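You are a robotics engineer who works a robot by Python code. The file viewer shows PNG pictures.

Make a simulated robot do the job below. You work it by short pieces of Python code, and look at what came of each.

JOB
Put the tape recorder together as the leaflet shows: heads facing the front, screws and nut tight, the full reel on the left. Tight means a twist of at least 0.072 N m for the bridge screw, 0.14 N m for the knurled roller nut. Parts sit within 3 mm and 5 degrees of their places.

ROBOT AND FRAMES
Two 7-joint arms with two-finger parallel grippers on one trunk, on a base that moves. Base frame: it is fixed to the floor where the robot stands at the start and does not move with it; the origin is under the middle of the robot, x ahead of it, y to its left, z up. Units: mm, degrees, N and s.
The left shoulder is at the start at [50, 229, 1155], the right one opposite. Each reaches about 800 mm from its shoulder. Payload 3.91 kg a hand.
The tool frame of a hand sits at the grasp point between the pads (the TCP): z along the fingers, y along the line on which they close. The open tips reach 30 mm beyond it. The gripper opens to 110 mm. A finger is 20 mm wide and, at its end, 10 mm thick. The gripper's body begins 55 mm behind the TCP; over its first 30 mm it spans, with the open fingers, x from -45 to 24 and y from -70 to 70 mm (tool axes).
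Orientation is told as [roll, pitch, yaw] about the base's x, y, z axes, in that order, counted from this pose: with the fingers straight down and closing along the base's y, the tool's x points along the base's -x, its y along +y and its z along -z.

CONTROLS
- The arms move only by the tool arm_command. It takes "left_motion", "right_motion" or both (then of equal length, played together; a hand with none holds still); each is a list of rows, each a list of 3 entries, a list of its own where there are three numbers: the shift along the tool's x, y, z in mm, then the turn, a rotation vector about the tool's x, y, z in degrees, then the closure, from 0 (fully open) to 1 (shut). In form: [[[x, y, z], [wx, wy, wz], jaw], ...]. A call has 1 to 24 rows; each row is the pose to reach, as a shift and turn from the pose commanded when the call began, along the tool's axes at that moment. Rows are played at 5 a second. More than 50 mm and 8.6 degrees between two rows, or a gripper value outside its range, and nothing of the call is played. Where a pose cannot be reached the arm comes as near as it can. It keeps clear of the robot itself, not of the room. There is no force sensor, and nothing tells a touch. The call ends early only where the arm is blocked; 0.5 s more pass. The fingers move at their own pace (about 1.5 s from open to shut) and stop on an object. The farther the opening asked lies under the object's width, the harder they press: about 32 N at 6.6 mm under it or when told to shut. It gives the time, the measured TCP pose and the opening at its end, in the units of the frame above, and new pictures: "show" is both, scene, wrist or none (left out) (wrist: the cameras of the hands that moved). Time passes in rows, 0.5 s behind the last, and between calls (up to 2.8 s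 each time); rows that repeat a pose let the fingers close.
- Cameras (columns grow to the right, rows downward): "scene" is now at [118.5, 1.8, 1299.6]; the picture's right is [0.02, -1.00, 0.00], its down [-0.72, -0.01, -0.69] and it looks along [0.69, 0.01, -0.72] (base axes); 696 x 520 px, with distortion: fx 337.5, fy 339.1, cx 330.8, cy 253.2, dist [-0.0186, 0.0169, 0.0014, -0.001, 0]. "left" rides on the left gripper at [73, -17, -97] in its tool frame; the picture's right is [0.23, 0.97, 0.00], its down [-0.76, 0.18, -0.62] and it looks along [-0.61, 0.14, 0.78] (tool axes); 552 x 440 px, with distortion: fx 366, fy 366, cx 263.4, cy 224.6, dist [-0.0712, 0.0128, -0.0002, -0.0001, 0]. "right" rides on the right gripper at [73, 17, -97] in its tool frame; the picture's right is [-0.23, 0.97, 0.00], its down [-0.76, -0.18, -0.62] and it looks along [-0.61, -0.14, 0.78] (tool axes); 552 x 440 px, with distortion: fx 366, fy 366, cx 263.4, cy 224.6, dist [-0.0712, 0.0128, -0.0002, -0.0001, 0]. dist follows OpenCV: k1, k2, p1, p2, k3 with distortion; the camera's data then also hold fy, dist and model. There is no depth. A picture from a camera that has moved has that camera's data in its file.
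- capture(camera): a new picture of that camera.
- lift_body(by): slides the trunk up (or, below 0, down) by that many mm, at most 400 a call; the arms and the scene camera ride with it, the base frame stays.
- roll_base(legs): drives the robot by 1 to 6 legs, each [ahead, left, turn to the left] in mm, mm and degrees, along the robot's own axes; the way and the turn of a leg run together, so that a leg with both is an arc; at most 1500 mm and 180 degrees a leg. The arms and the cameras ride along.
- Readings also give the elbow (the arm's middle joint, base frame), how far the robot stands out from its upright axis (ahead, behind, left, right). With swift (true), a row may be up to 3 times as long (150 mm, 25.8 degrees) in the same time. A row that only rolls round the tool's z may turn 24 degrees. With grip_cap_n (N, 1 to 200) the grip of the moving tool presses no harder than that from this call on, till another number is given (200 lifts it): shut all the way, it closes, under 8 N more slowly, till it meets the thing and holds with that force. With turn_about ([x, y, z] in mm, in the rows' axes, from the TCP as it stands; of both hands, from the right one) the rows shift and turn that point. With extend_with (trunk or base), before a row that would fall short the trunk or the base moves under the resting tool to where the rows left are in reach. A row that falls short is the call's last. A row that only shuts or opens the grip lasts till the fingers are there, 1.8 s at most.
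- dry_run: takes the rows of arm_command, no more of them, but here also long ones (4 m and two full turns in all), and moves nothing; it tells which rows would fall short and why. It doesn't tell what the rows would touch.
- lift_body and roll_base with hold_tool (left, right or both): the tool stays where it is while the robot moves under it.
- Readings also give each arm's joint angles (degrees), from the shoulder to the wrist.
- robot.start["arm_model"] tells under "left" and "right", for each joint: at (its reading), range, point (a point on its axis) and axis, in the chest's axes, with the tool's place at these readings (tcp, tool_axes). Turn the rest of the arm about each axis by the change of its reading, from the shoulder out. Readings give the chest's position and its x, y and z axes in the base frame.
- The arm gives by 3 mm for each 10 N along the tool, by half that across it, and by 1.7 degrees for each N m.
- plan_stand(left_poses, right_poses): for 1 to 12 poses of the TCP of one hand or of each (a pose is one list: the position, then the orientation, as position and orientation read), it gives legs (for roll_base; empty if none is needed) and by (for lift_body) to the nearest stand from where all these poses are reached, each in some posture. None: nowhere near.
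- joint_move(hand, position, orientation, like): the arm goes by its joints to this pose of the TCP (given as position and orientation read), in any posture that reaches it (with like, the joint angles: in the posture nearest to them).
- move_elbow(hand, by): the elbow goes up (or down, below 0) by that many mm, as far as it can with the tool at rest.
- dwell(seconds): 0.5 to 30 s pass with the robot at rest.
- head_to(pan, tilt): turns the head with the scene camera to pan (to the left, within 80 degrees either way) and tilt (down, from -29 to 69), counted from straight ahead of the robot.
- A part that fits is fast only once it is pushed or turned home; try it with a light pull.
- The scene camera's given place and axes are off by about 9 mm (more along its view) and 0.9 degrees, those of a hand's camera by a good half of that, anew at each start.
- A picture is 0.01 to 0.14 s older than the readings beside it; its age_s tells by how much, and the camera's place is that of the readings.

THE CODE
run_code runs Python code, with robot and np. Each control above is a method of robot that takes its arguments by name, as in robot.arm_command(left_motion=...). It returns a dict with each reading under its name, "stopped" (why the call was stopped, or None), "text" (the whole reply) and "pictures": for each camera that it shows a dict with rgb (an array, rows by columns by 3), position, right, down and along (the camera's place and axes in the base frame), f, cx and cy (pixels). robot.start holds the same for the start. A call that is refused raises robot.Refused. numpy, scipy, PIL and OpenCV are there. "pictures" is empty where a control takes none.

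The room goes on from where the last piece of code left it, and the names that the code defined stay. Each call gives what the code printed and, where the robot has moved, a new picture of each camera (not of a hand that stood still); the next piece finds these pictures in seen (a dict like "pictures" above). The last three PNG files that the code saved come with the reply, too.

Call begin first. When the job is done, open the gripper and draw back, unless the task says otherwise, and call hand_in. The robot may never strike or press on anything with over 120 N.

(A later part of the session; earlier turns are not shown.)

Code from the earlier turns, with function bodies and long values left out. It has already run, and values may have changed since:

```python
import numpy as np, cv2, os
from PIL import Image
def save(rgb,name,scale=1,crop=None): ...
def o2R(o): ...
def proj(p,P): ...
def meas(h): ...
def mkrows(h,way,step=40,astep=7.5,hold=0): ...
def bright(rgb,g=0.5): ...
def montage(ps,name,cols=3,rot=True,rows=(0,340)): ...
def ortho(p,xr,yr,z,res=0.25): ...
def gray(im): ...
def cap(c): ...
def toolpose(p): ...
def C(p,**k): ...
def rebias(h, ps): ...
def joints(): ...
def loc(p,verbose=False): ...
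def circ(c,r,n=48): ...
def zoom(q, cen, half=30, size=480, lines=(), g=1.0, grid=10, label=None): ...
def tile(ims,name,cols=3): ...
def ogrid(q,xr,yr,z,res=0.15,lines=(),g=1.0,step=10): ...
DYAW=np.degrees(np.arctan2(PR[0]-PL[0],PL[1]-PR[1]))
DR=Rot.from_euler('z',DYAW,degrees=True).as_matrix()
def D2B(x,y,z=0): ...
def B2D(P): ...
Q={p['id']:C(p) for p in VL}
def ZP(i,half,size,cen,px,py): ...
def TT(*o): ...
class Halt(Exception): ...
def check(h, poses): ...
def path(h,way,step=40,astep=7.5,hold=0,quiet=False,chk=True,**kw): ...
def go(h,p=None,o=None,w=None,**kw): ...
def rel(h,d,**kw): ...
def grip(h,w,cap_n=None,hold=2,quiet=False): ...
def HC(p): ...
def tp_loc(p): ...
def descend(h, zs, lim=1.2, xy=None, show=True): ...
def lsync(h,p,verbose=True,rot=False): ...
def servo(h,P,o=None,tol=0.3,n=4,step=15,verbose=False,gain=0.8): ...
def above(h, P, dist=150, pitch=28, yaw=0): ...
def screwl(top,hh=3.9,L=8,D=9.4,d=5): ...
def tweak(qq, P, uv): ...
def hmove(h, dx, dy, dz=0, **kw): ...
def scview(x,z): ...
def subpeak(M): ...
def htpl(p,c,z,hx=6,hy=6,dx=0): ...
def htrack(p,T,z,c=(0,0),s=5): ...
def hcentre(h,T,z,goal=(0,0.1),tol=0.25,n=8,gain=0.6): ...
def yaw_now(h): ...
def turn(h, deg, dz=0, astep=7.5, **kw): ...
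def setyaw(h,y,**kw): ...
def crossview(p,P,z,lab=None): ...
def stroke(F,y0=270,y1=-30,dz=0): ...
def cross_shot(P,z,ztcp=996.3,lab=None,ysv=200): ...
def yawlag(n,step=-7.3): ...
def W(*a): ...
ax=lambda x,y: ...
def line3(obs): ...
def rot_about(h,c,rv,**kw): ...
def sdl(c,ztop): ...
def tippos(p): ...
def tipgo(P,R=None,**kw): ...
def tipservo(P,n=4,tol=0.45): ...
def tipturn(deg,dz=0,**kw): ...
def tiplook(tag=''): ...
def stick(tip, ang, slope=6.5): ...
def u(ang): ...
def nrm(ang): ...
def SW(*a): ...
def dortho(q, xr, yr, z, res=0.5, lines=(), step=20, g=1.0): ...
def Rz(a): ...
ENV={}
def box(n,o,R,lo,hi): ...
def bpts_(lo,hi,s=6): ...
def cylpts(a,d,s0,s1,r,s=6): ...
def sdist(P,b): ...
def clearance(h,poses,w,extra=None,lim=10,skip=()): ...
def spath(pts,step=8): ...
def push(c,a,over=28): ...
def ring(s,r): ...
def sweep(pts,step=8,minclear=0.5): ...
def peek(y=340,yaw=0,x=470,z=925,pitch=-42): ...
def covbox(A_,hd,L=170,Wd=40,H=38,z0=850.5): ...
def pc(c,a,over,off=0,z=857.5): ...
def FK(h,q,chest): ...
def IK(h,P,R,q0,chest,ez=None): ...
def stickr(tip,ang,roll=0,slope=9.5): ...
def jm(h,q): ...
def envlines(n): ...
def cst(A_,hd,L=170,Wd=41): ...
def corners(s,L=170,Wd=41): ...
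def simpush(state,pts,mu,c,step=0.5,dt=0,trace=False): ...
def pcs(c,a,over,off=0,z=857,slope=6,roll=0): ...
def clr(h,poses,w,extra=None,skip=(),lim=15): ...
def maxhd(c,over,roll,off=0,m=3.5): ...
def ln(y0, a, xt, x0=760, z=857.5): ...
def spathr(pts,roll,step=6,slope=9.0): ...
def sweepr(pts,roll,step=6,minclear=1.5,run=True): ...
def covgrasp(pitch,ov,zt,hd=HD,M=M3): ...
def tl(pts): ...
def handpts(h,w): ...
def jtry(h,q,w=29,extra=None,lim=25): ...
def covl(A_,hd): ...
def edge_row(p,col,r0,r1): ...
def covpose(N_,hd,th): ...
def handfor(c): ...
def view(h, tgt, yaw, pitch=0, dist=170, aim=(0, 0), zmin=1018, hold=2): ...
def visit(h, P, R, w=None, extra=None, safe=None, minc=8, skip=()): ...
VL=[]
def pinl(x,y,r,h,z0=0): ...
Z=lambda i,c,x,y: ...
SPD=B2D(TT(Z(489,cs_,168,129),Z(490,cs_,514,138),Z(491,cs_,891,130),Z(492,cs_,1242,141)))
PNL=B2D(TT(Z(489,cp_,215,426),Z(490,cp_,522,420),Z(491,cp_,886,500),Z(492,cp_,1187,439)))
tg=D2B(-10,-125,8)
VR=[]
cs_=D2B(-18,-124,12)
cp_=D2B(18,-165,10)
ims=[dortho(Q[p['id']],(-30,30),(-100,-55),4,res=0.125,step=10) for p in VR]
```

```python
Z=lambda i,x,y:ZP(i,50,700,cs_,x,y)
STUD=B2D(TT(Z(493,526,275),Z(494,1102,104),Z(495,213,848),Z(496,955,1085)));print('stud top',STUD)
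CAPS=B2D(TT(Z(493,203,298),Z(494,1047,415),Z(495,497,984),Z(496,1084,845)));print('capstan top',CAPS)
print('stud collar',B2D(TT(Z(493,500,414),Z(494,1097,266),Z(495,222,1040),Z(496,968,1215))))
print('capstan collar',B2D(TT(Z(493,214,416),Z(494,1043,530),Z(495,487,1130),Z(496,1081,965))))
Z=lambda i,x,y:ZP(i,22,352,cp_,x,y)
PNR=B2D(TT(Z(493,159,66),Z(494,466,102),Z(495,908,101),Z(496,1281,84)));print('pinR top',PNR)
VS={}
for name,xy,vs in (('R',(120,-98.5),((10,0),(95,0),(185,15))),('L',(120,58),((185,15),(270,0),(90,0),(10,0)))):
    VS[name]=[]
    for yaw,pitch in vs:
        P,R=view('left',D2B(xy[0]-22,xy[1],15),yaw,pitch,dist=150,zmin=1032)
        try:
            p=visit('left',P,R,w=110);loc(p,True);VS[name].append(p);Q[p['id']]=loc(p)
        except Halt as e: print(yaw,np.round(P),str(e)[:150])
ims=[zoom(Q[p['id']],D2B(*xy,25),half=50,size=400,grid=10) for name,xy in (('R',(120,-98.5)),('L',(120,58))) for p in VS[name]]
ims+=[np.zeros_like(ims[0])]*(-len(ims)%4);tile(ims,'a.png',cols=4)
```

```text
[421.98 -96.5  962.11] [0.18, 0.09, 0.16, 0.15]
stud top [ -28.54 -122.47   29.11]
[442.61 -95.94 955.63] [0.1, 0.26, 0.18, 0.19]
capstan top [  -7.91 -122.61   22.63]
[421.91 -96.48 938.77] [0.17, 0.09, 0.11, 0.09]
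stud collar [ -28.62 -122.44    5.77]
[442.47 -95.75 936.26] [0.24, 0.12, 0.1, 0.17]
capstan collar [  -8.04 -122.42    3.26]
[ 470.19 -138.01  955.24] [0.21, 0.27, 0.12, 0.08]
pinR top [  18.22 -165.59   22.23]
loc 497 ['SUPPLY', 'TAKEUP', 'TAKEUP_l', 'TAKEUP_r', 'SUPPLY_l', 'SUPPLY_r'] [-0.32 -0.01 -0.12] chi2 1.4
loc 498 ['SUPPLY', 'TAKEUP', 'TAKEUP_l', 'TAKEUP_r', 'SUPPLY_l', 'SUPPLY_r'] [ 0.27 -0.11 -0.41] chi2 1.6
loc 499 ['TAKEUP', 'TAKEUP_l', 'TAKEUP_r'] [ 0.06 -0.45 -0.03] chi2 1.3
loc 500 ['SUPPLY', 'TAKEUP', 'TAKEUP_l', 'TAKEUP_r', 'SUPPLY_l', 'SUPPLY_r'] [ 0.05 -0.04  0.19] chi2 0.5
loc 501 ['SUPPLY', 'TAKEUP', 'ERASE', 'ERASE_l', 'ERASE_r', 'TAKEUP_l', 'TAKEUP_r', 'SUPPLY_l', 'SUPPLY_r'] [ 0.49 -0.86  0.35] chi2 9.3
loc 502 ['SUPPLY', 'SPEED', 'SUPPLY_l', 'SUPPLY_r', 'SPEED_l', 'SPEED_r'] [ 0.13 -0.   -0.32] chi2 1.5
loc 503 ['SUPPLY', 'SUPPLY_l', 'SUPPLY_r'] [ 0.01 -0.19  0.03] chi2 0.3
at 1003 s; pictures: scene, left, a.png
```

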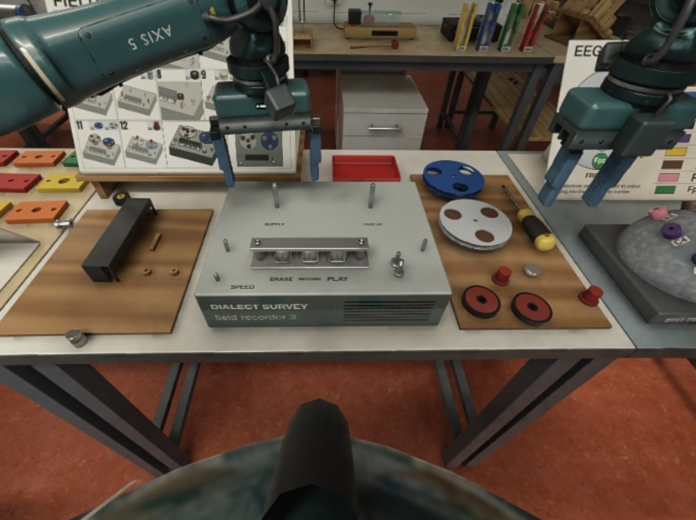

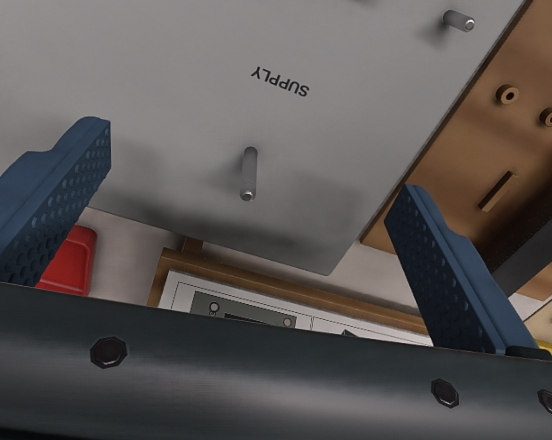

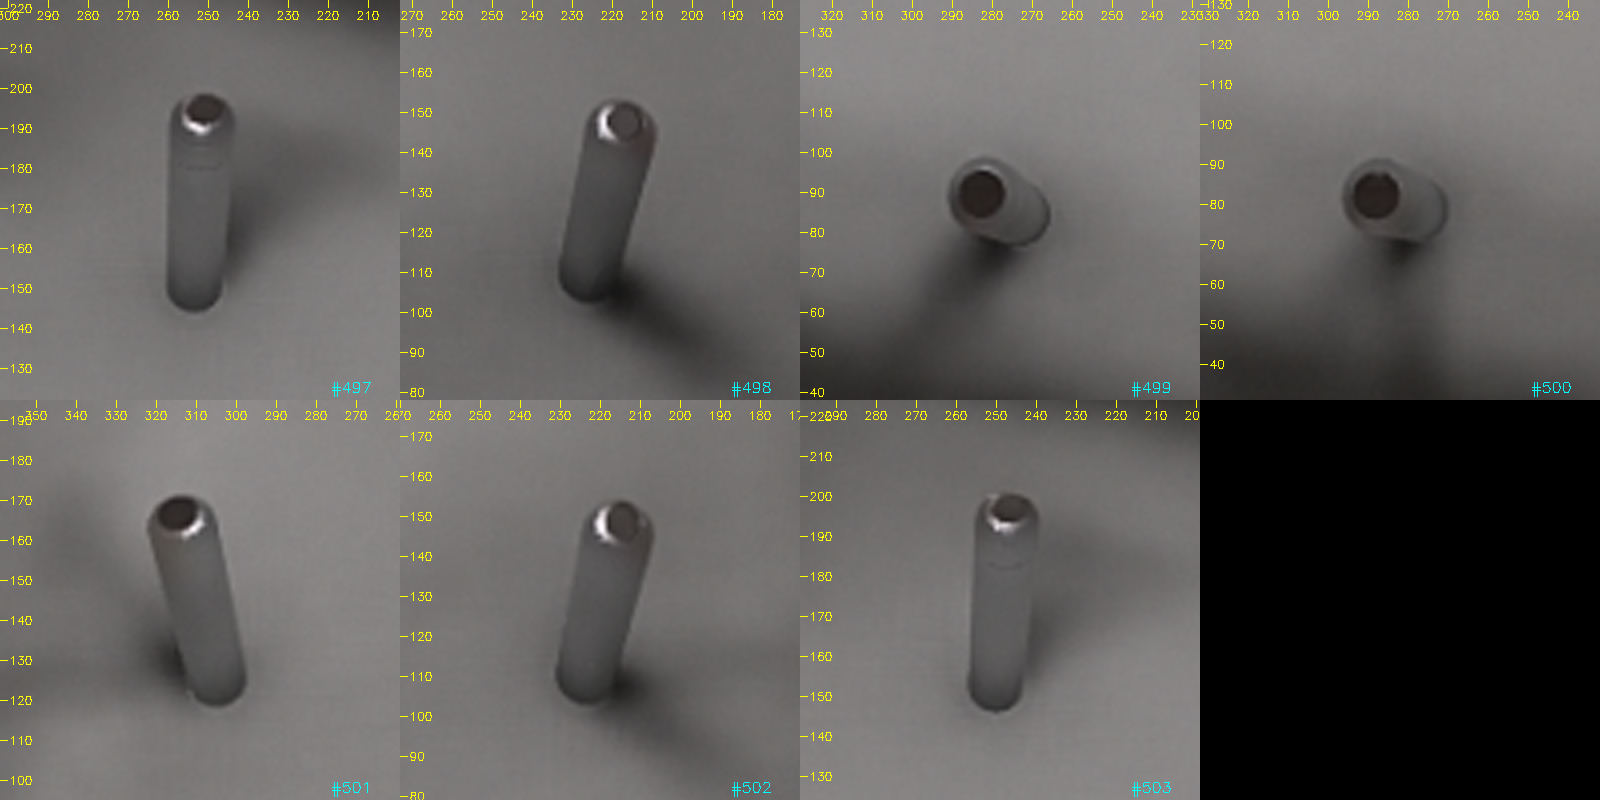

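```python
cR=D2B(120,-98.5,25);cL=D2B(120,58,25)
SPR=B2D(TT(ZP(497,50,400,cR,205,109),ZP(498,50,400,cR,624,121),ZP(499,50,400,cR,981,193)));print(SPR)
SPL=B2D(TT(ZP(500,50,400,cL,1377,196),ZP(501,50,400,cL,177,513),ZP(502,50,400,cL,622,520),ZP(503,50,400,cL,1009,508)));print(SPL)
for n,P_,r in (('spL',SPL,3.5),('spR',SPR,3.5),('pinL',PNL,3),('pinR',PNR,3),('speed',SPD,3),('capstan',CAPS,3),('stud',STUD,3)):
    box(n,D2B(P_[0],P_[1],0),DR,[-r,-r,0],[r,r,P_[2]])
print(ENV['bridge'],ENV['deck'])
CC=np.array([541.4,359.2,896.0])
p=visit('left',[CC[0],CC[1],945],o2R([0,0,181.1]),w=58,safe=1030,minc=5)
ps_=[p];go('left',[CC[0],CC[1],935],hold=1,quiet=True);ps_.append(cap('left'));rebias('left',ps_)
q=HC(ps_[-1]);zt_=896-935
im=ogrid(q,(-75,100),(-40,40),zt_,res=0.2,g=0.5);Image.fromarray(im).save('a.png');print(toolpose(ps_[-1])[0])
```

```text
[570.05 -67.46 979.18] [0.2, 0.18, 0.04]
[120.43 -98.49  46.18]
[564.7   88.96 979.4 ] [0.1, 0.09, 0.09, 0.16]
[120.41  58.03  46.39]
(array([446.34,  26.86, 933.  ]), array([[ 1.  , -0.03,  0.  ],
       [ 0.03,  1.  ,  0.  ],
       [ 0.  ,  0.  ,  1.  ]]), array([-12., -81.,   0.]), array([15., 81., 37.])) (array([446.34,  26.86, 933.  ]), array([[ 1.  , -0.03,  0.  ],
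       [ 0.03,  1.  ,  0.  ],
       [ 0.  ,  0.  ,  1.  ]]), array([ -62., -189.,  -83.]), array([196., 148.,   0.]))
rebias [-0.9   0.02 -0.94] [-0.12 -0.17  0.07]
[541.41 359.3  933.52]
at 1010 s; pictures: scene, left, a.png
```

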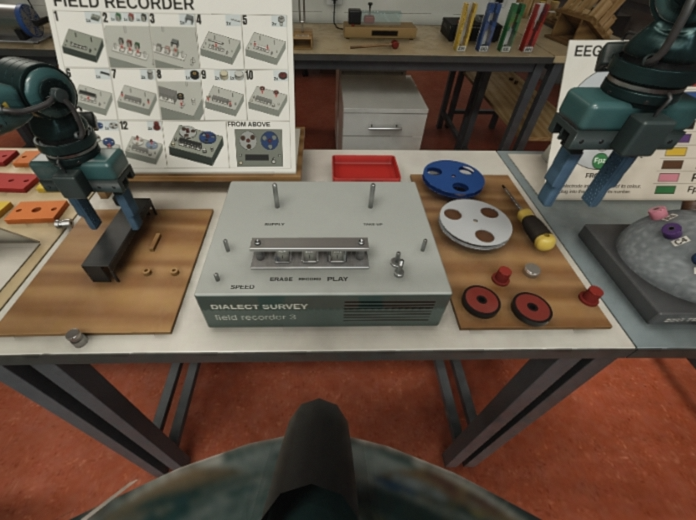

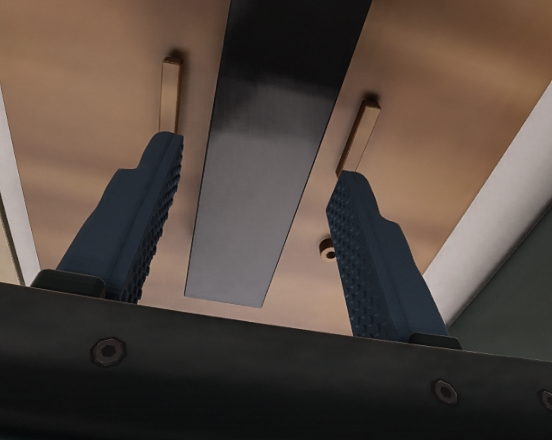

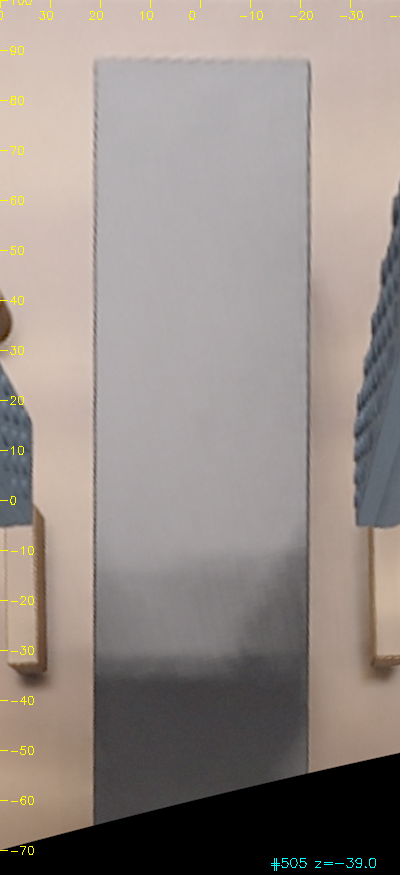

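```python
go('left',[CC[0],CC[1],912],step=8,hold=2);k0=cap('left')
grip('left',0,24,hold=5);k1=cap('left');assert 40<k1['open']<45
go('left',[CC[0],CC[1],925],step=5,hold=1,quiet=True);k2=cap('left')
go('left',[500,330,1040],hold=1,quiet=True)
COVP={'cover':bpts_([-87,-21.5,16],[87,21.5,55],6)}
sc=cap('scene');so=np.array(sc['position'])
# underside toward the head: fingers point at the camera, roughly
Pv=np.array([400,40,1130.]);cands=[]
for o in ([-125,0,180],[125,0,180],[-120,0,140],[120,0,140],[120,0,150],[110,0,130]):
    Rv=o2R(o);ps_=mkrows('left',[(Pv,Rv,None)]);print(o,np.round(Rv[:,2],2),check('left',ps_)[0],clr('left',ps_,43,COVP,lim=40))
print((so-Pv)/np.linalg.norm(so-Pv))
montage([k0,k1,k2],'a.png',cols=3,rot=False)
```

```text
left pos [540.5 357.5 913. ] ori [   0.1    0.2 -178.8] open 58.5 err [-0.9 -1.7  1. ] t 1011.4 stopped None
left pos [540.5 357.5 913. ] ori [   0.1    0.2 -178.8] open 42.0 err [-0.9 -1.7  1. ] t 1013.4 stopped None
[-125, 0, 180] [0.   0.82 0.57] False (19.3, ('wrist', 'stud'))
[125, 0, 180] [-0.   -0.82  0.57] True (37.6, ('body', 'bridge'))
[-120, 0, 140] [0.56 0.66 0.5 ] False (40, None)
[120, 0, 140] [-0.56 -0.66  0.5 ] True (40, None)
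[120, 0, 150] [-0.43 -0.75  0.5 ] True (40, None)
[110, 0, 130] [-0.72 -0.6   0.34] True (40, None)
[-0.86 -0.12  0.5 ]
at 1016 s; pictures: scene, left, a.png
```

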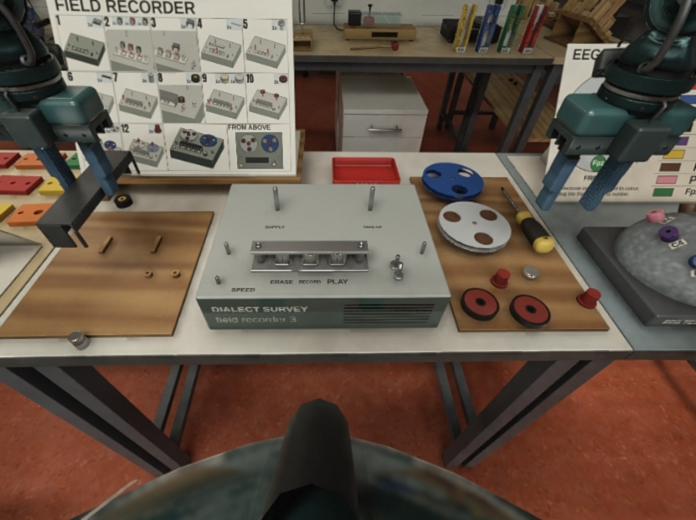

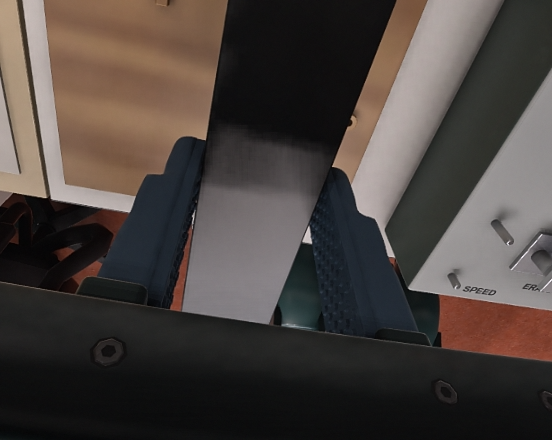

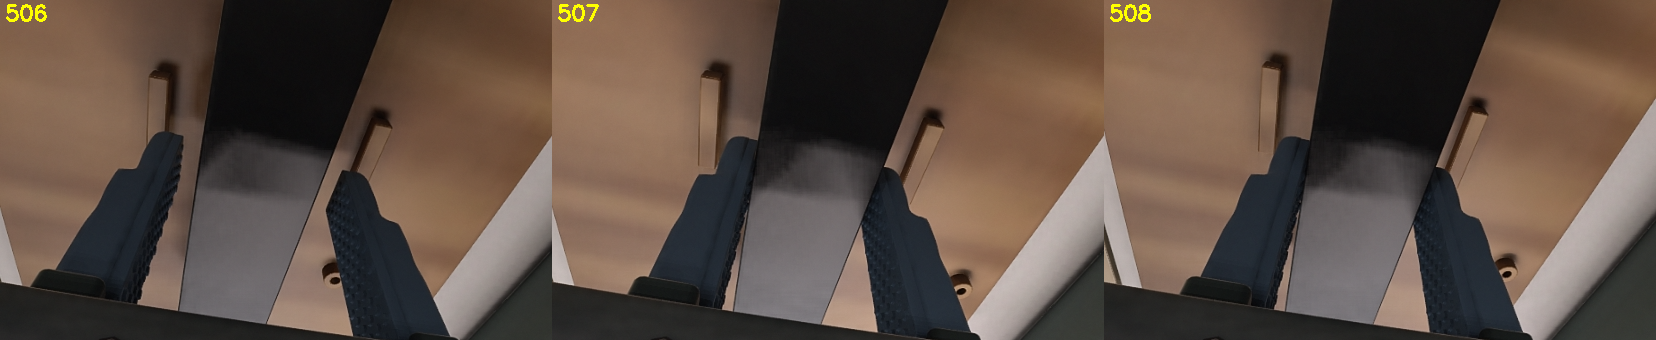

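```python
Pv=np.array([390,50,1170.]);Rv=o2R([112,0,128]);wy=[([470,250,1130],None,None),(Pv,Rv,None)]
ps_=mkrows('left',[(a,b,None) for a,b,c in wy]);print(clr('left',ps_,43,COVP,lim=40),check('left',ps_))
path('left',wy,hold=2);joints()
sc=cap('scene');q=C(sc);P,R=meas('left')
print(proj(q,P+R@[0,0,50]))
im=zoom(q,P+R@[0,0,40],half=170,size=1020,g=0.4);Image.fromarray(im).save('a.png')
```

```text
(40, None) (True, 'every row is in reach')
left pos [ 389.8   50.9 1170.7] ori [112.4   0.  127.8] open 42.0 err [-0.2  0.9  0.7] t 1020.4 stopped None
left [66.4, 28.2, -62.7, 82.0, 0.0, 90.7, 12.8] elbow [313.6, 361.9, 1045.7]
right [104.1, 57.0, -91.5, 96.5, -81.0, 99.3, 38.0] elbow [231.4, -477.3, 1195.1]
chest [0.6, 0.8, 1150.7]
[308.5  116.76]
at 1020 s; pictures: scene, left, a.png
```

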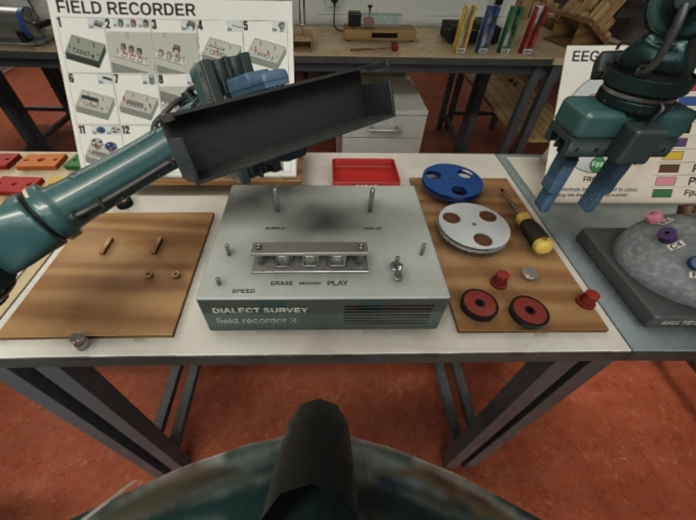

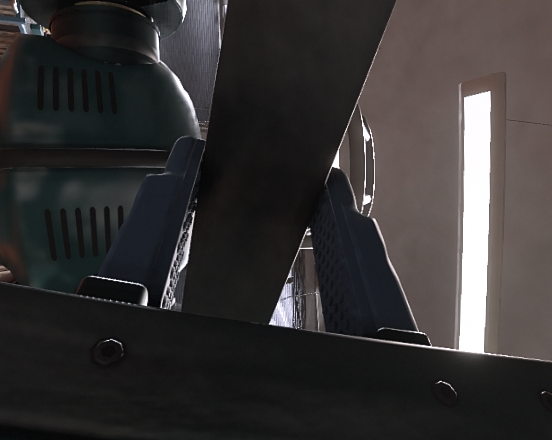

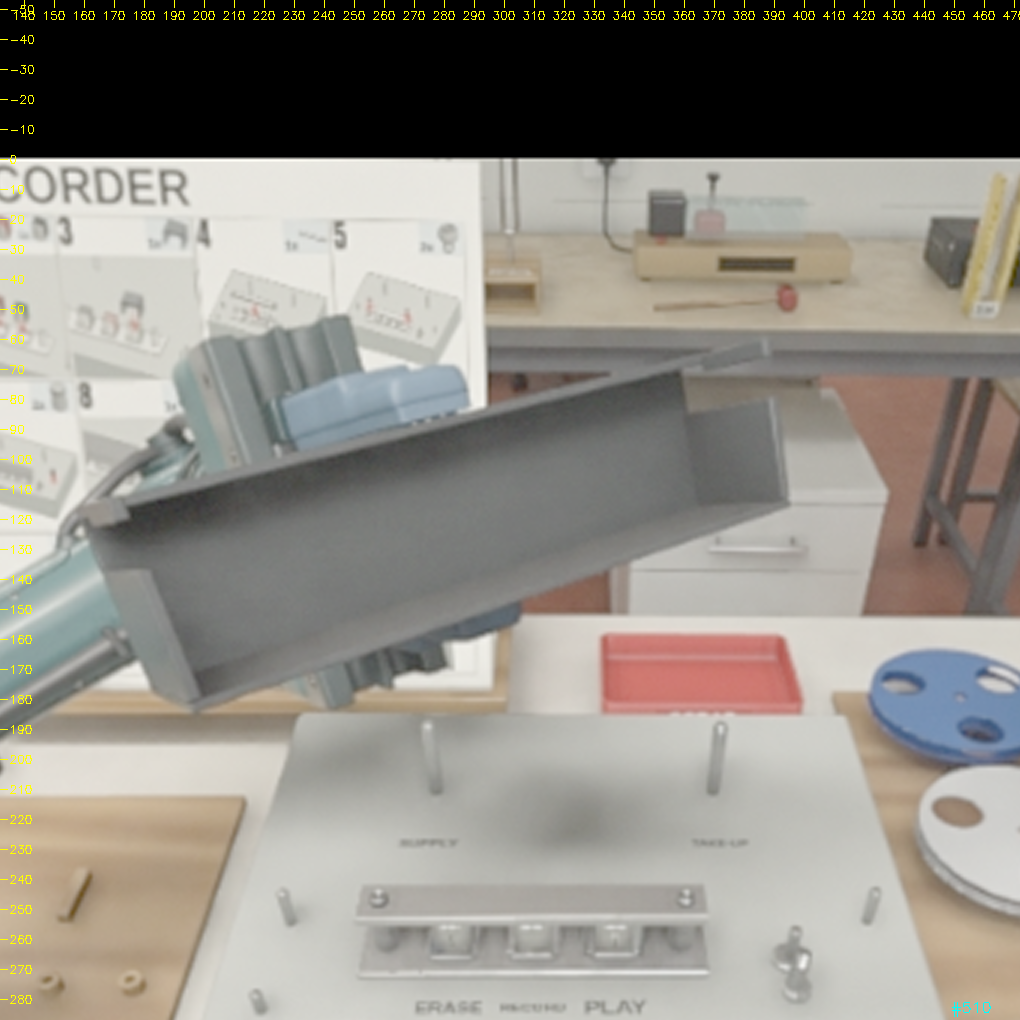

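```python
path('left',[([470,200,1140],[0,0,170],None)],quiet=True)
Rc=o2R([0,0,90+DYAW])
p=visit('left',D2B(0.8,-0.5,110),Rc,extra=COVP,minc=8);lsync('left',p)
p=servo('left',D2B(0.8,-0.5,98),Rc)
def covwire(p):
    a,R=tp_loc(p);L=[]
    for z in (16.5,55): L.append(a+np.array([[-86+.5,-21.2,z],[86+.5,-21.2,z],[86+.5,21.2,z],[-86+.5,21.2,z],[-86+.5,-21.2,z]])@R.T)
    return L
# the right camera watches from the right front
P,R=view('right',D2B(-5,-82,15),-300+360-360+0,0,dist=170,zmin=1000) if False else (None,None)
for yaw,pitch in ((60,-20),(45,-20),(30,-20),(-300,-20)):
    P,R=view('right',D2B(-5,-82,15),yaw,pitch,dist=230,zmin=1000,aim=(0,-20));print(yaw,np.round(P),np.round(P+R@[73,17,-97]))
save(bright(p['rgb'][::-1,::-1],0.6),'a.png',1.6)
```

```text
loc tool [ 447.92   25.94 1045.39] [-0.17  0.13 92.  ] words 2 err [ 0.77 -0.45  2.38] [-0.12 -0.17  0.05]
servo n 4 at [ 446.89   26.28 1031.  ] err [-0.26 -0.11 -0.01] rot [-0.11 -0.21  0.16] words 3
60 [ 423.  -86. 1048.] [ 358. -166. 1114.]
45 [ 416.  -80. 1048.] [ 332. -140. 1114.]
30 [ 411.  -72. 1048.] [ 314. -108. 1114.]
-300 [ 423.  -86. 1048.] [ 358. -166. 1114.]
at 1029 s; pictures: scene, left, a.png
```

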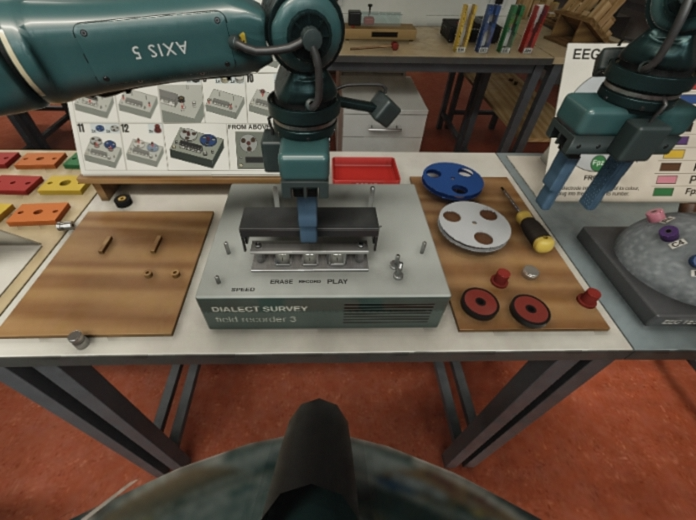

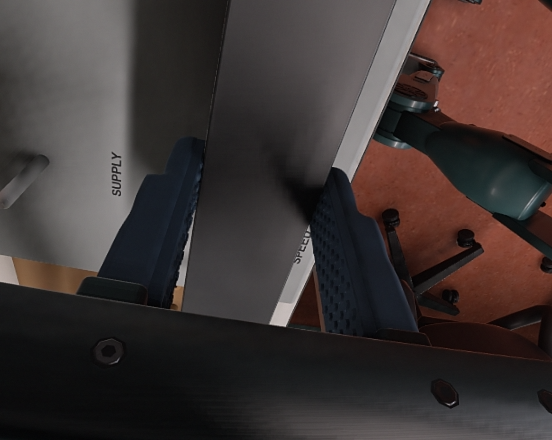

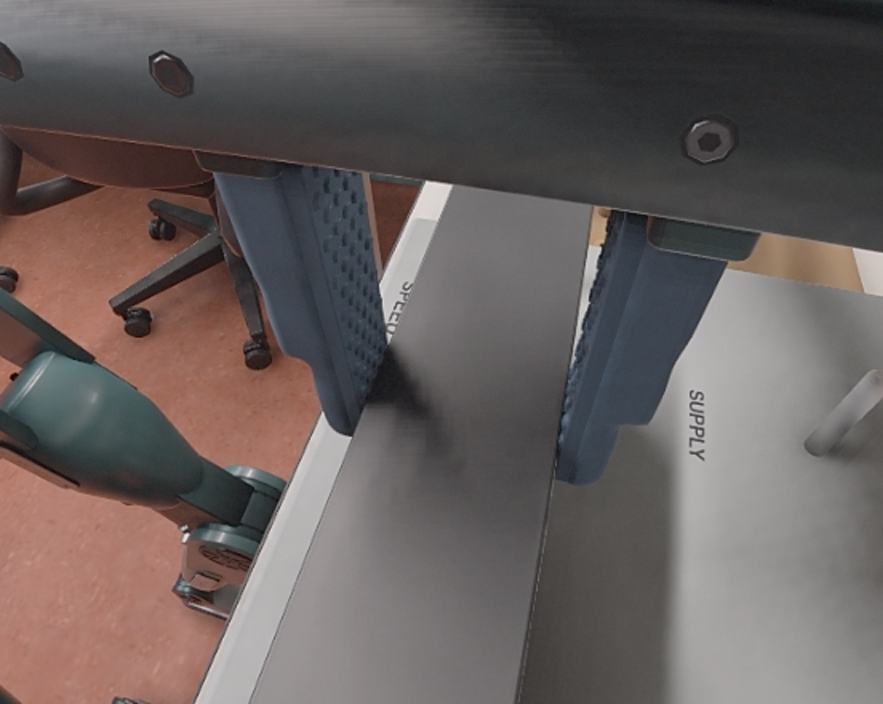

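```python
ps_=descend('left',[1022,1012,1003,996],lim=1.5)
p=servo('left',D2B(0.8,-0.5,62),Rc)
sc=cap('scene');q=C(sc)
im=zoom(q,D2B(-10,0,15),half=80,size=1280,g=0.6)[380:900];Image.fromarray(im).save('a.png')
im=dortho(loc(p),(-35,35),(-60,110),62-16.5,res=0.2,g=0.5,step=10);Image.fromarray(im).save('b.png')
```

```text
z cmd 1022.0 at [ 446.06   26.2  1021.75] err [-1.09 -0.2  -0.25] ori [-0.25  0.18 92.07] w 3 open 42.0
 z cmd 1012.0 at [ 446.28   25.5  1011.46] err [-0.87 -0.9  -0.54] ori [-0.2   0.15 92.1 ] w 4 open 42.0
 z cmd 1003.0 at [ 446.65   25.93 1001.62] err [-0.51 -0.46 -1.38] ori [-0.23  0.21 92.13] w 4 open 42.0
 z cmd 996.0 at [446.68  25.95 994.68] err [-0.47 -0.44 -1.32] ori [-0.13  0.15 92.12] w 4 open 42.0
servo n 4 at [447.59  26.8  995.41] err [0.44 0.4  0.41] rot [-0.13 -0.25  0.17] words 4
at 1035 s; pictures: scene, left, a.png, b.png
```

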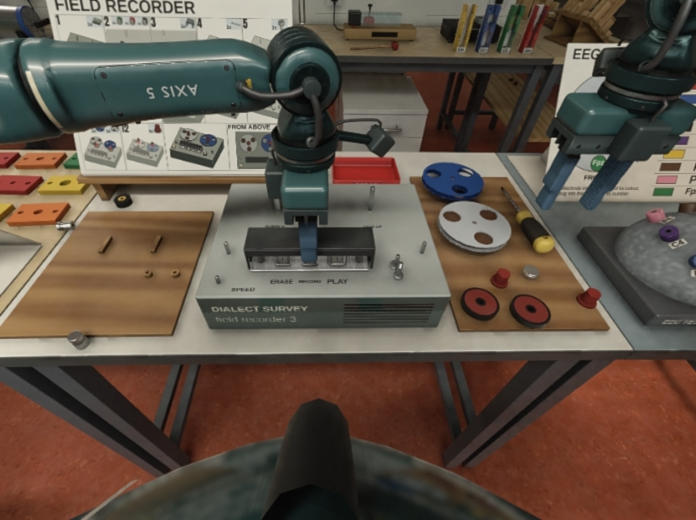

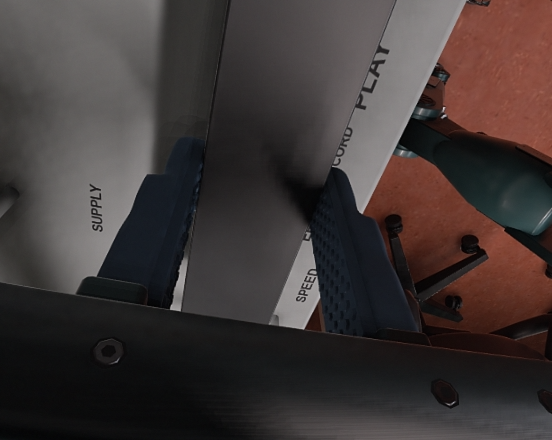

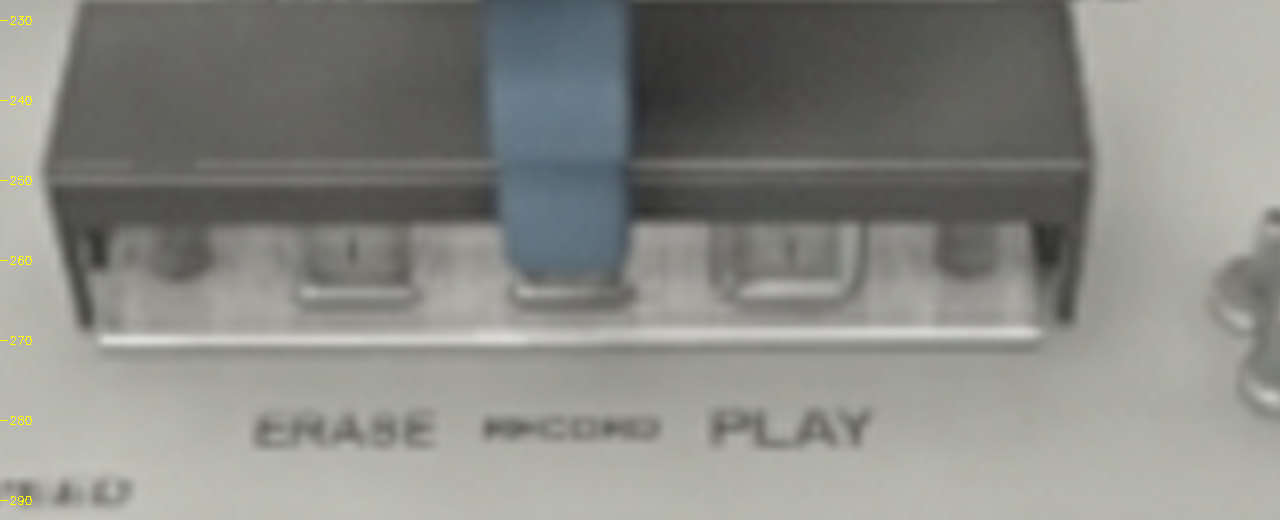

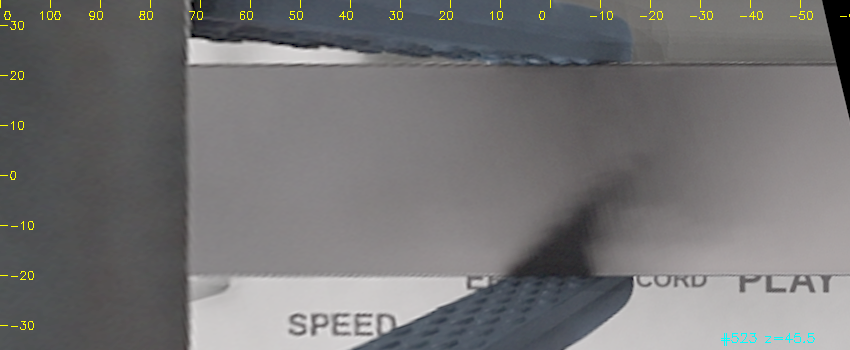

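```python
p=servo('left',D2B(0.9,1.3,61),Rc,n=3)
ps_=descend('left',[992.5,991,989.5,988.5,987.5,986.5,985.5],lim=1.0)
sc=cap('scene');q=C(sc)
im=zoom(q,D2B(-10,0,15),half=80,size=1280,g=0.6)[380:900];Image.fromarray(im).save('a.png')
```

```text
servo n 3 at [447.01  27.68 994.58] err [-0.18 -0.51  0.57] rot [-0.14 -0.23  0.14] words 4
 z cmd 992.5 at [446.56  28.07 992.51] err [-0.63 -0.12  0.01] ori [-0.22  0.18 92.12] w 4 open 42.0
 z cmd 991.0 at [446.82  28.07 991.12] err [-0.37 -0.13  0.12] ori [-0.16  0.1  92.13] w 6 open 42.0
 z cmd 989.5 at [446.79  28.14 989.96] err [-0.4  -0.06  0.46] ori [-0.18  0.13 92.13] w 8 open 42.0
 z cmd 988.5 at [446.8   28.15 989.67] err [-0.39 -0.05  1.17] ori [-0.18  0.13 92.14] w 8 open 42.0
 held up
at 1039 s; pictures: scene, left, a.png
```

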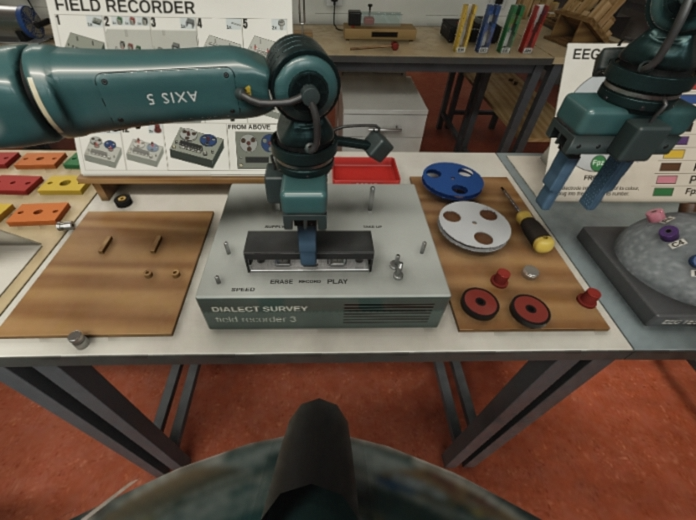

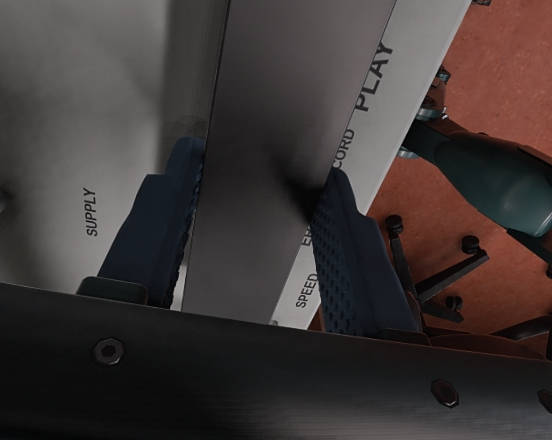

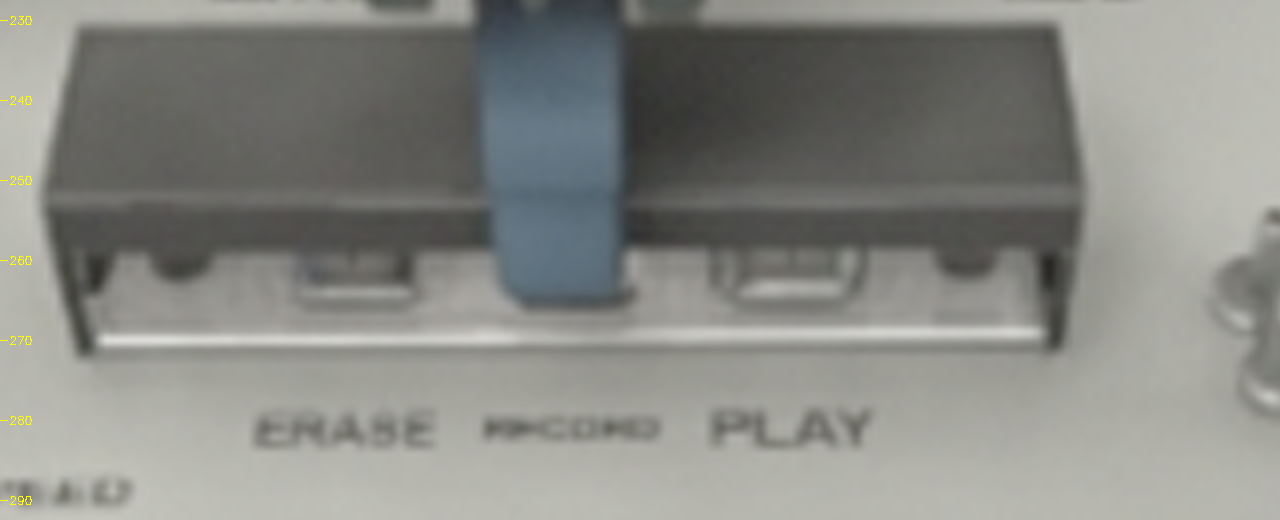

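```python
k0=ps_[-1]
ps_=descend('left',[987.5,986.5,985.5,984.5],lim=4.5)
ps_+=descend('left',[987,989.3],lim=9)
def covedges(p,z):
    im=gray(ortho(HC(p),(-50,-30),(-30,30),z,0.05)).astype(float).mean(0);d=np.abs(np.gradient(cv2.GaussianBlur(im[None],(0,0),3)[0]));n=len(d)
    a=d[:n//2].argmax();b=d[n//2:].argmax()+n//2;return round(30-a*0.05,2),round(30-b*0.05,2)
print([covedges(k,-16.5) for k in [k0]+ps_])
```

```text
z cmd 987.5 at [447.74  27.98 988.44] err [ 0.55 -0.22  0.94] ori [ 0.03  0.14 92.15] w 8 open 42.0
 z cmd 986.5 at [447.7   27.96 988.4 ] err [ 0.51 -0.23  1.9 ] ori [-0.01  0.14 92.13] w 8 open 42.0
 z cmd 985.5 at [447.7   27.96 988.41] err [ 0.51 -0.23  2.91] ori [-0.01  0.14 92.14] w 8 open 42.0
 z cmd 984.5 at [447.7   27.96 988.4 ] err [ 0.51 -0.23  3.9 ] ori [-0.01  0.14 92.14] w 8 open 42.0
 z cmd 987.0 at [447.7   27.96 988.41] err [ 0.51 -0.23  1.41] ori [-0.02  0.14 92.13] w 8 open 42.0
 z cmd 989.3 at [447.7   27.96 988.4 ] err [ 0.51 -0.23 -0.9 ] ori [-0.01  0.14 92.14] w 8 open 42.0
[(np.float64(21.05), np.float64(-21.0)), (np.float64(21.1), np.float64(-21.0)), (np.float64(21.05), np.float64(-21.0)), (np.float64(21.1), np.float64(-21.0)), (np.float64(21.05), np.float64(-21.0)), (np.float64(21.05), np.float64(-21.0)), (np.float64(21.05), np.float64(-21.0))]
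at 1042 s; pictures: scene
```

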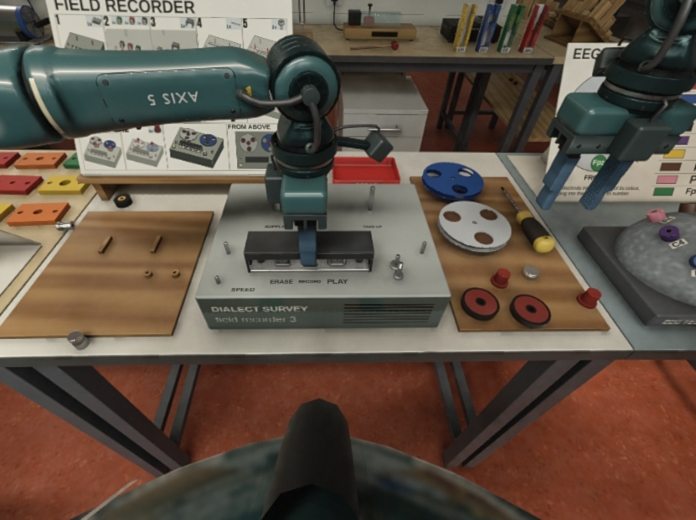

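```python
ps_=descend('left',[990.0,990.6],lim=9)
ps_+=descend('left',[988.3],lim=9)
```

```text
z cmd 990.0 at [447.7   27.96 988.41] err [ 0.51 -0.23 -1.59] ori [-0.01  0.14 92.14] w 8 open 42.0
 z cmd 990.6 at [447.7   27.96 988.41] err [ 0.51 -0.24 -2.19] ori [-0.01  0.13 92.14] w 8 open 42.0
 z cmd 988.3 at [447.7   27.96 988.41] err [ 0.51 -0.23  0.11] ori [-0.02  0.14 92.14] w 8 open 42.0
at 1043 s; pictures: scene
```

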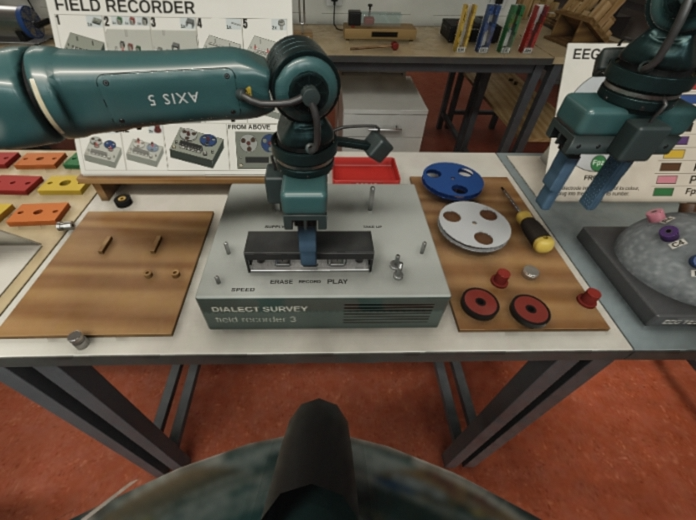

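```python
grip('left',60,hold=2,quiet=True)
rel('left',[0,0,45],step=12,hold=1,quiet=True)
box('bridge',D2B(0,0,0),DR,[-22,-87,0],[23,87,39]);del ENV['cover']
P,R=above('left',D2B(0,0,38.5),dist=175,pitch=22,yaw=0)[0],o2R([0,22,2])
p=visit('left',P,R,w=110);loc(p,True)
im=dortho(loc(p),(-40,40),(-105,105),38.8,res=0.16,g=0.6,step=10);Image.fromarray(im).save('a.png')
```

```text
loc 542 ['SUPPLY', 'SPEED', 'ERASE', 'RECORD', 'PLAY', 'PLAY_l', 'PLAY_r', 'RECORD_l', 'RECORD_r', 'ERASE_l', 'ERASE_r', 'SUPPLY_l', 'SUPPLY_r', 'SPEED_l', 'SPEED_r'] [ 0.47 -0.08 -0.06] chi2 6.9
at 1049 s; pictures: scene, left, a.png
```

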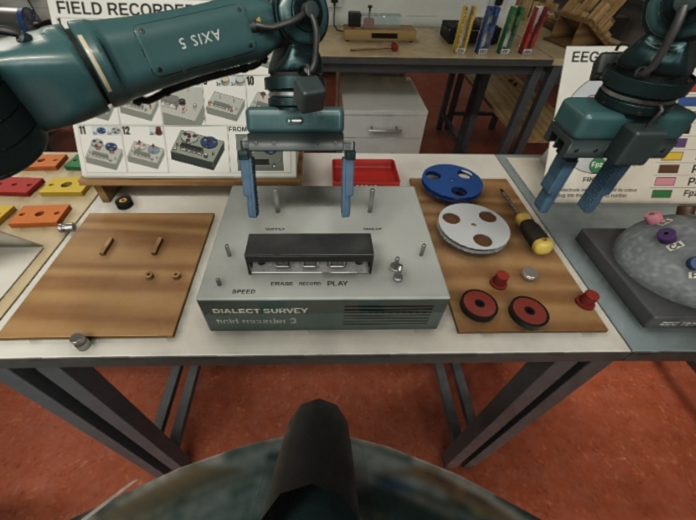

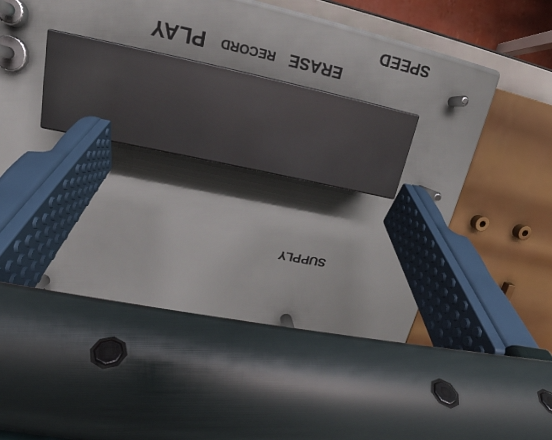

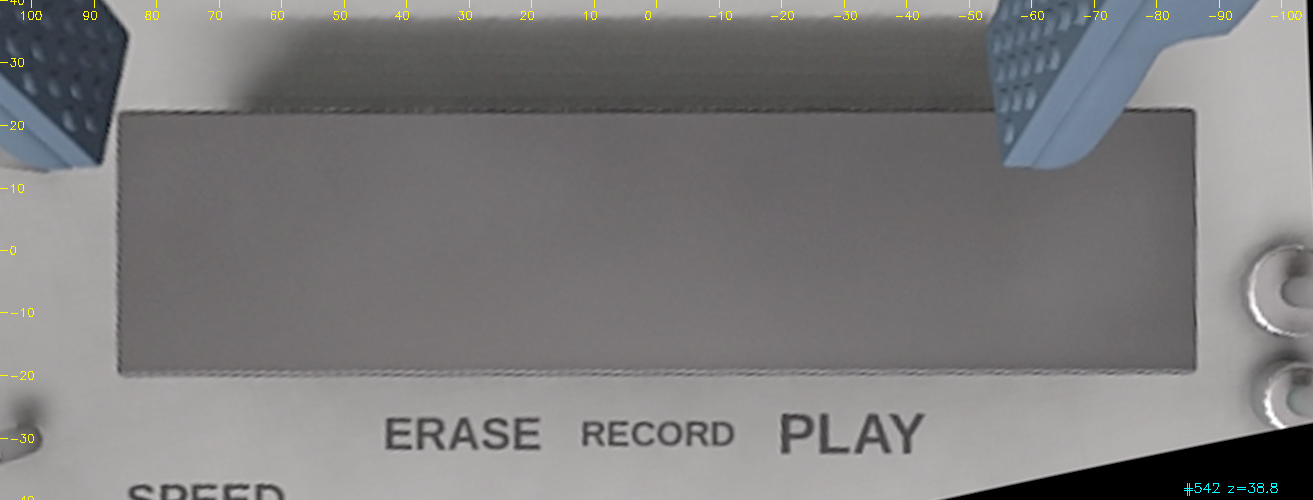

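```python
G1=np.array([353.7,347.6,865]);VG=[]
for yaw,pitch in ((90,-10),(180,-15),(265,-10)):
    P,R=view('left',G1,yaw,pitch,dist=140,zmin=925)
    try: p=visit('left',P,R,w=110,safe=1030 if not VG else None);VG.append(p)
    except Halt as e: print(yaw,np.round(P),str(e)[:200])
ims=[zoom(C(p),G1,half=45,size=540,grid=10) for p in VG];tile(ims,'a.png',cols=len(ims));print([p['id'] for p in VG])
```

```text
[543, 544, 545]
at 1059 s; pictures: scene, left, a.png
```

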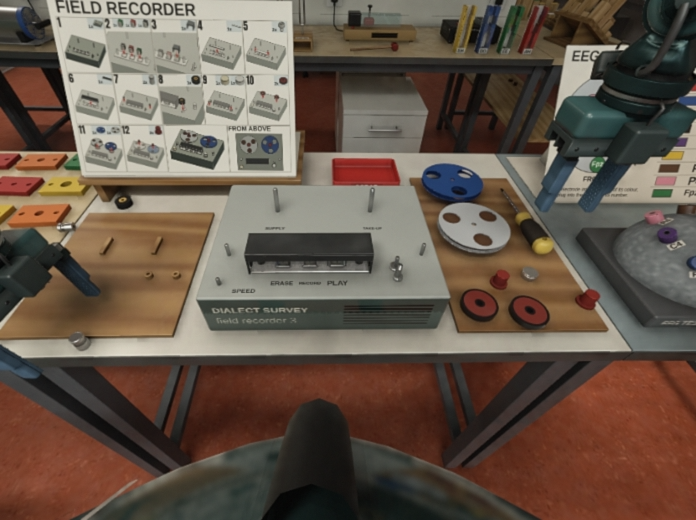

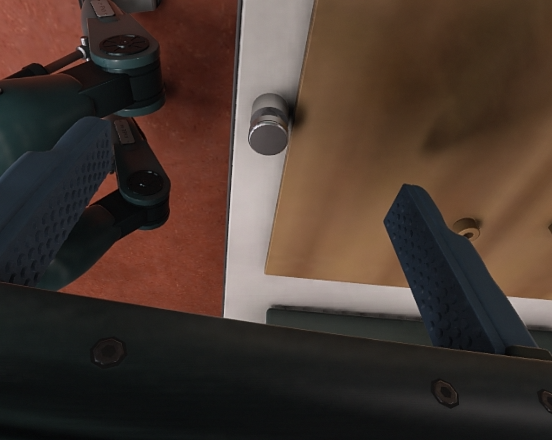

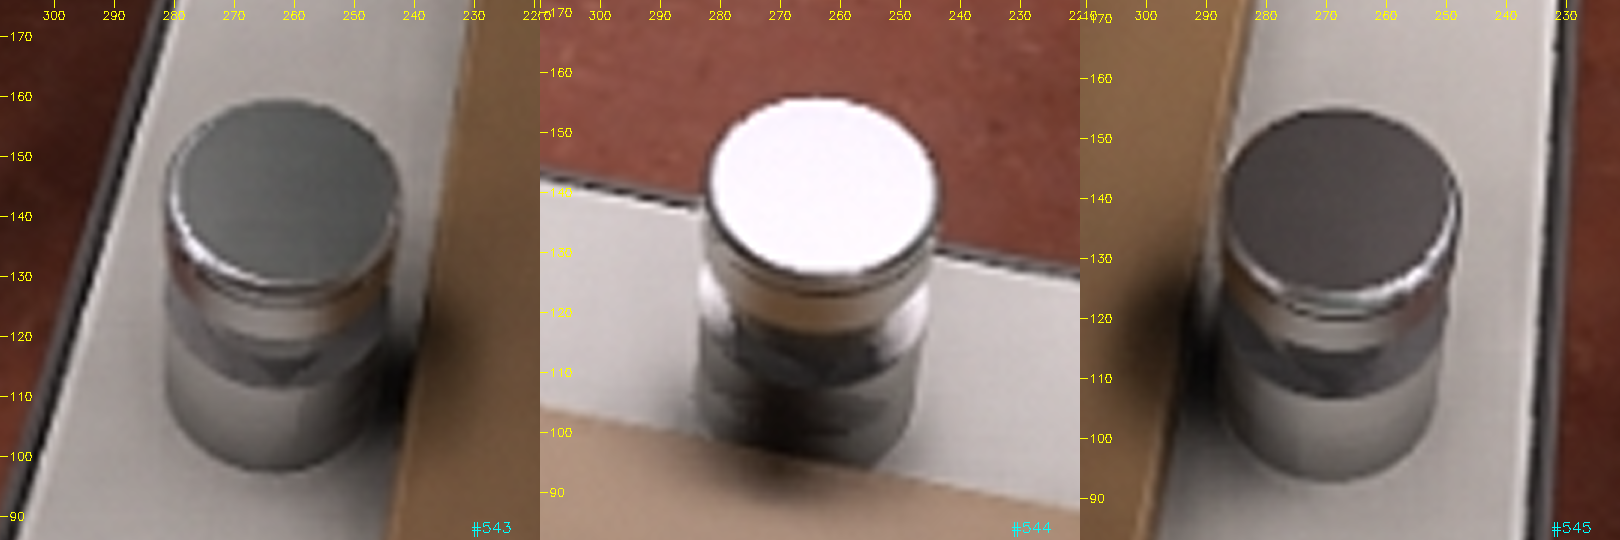

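```python
Z=lambda i,x,y:ZP(i,45,540,G1,x,y)
g1=TT(Z(543,286,192),Z(544,822,187),Z(545,1338,202))
ims=[zoom(C(p),G1,half=45,size=540,grid=10,lines=[circ(g1-[0,0,0.5],7),circ([g1[0],g1[1],850.5],7),circ([g1[0],g1[1],861.5],7)]) for p in VG];tile(ims,'a.png',cols=3)
print(g1[2]-850.5)
```

```text
[354.36 347.96 874.55] [0.22, 0.43, 0.41]
24.04858305655921
at 1059 s; pictures: a.png
```

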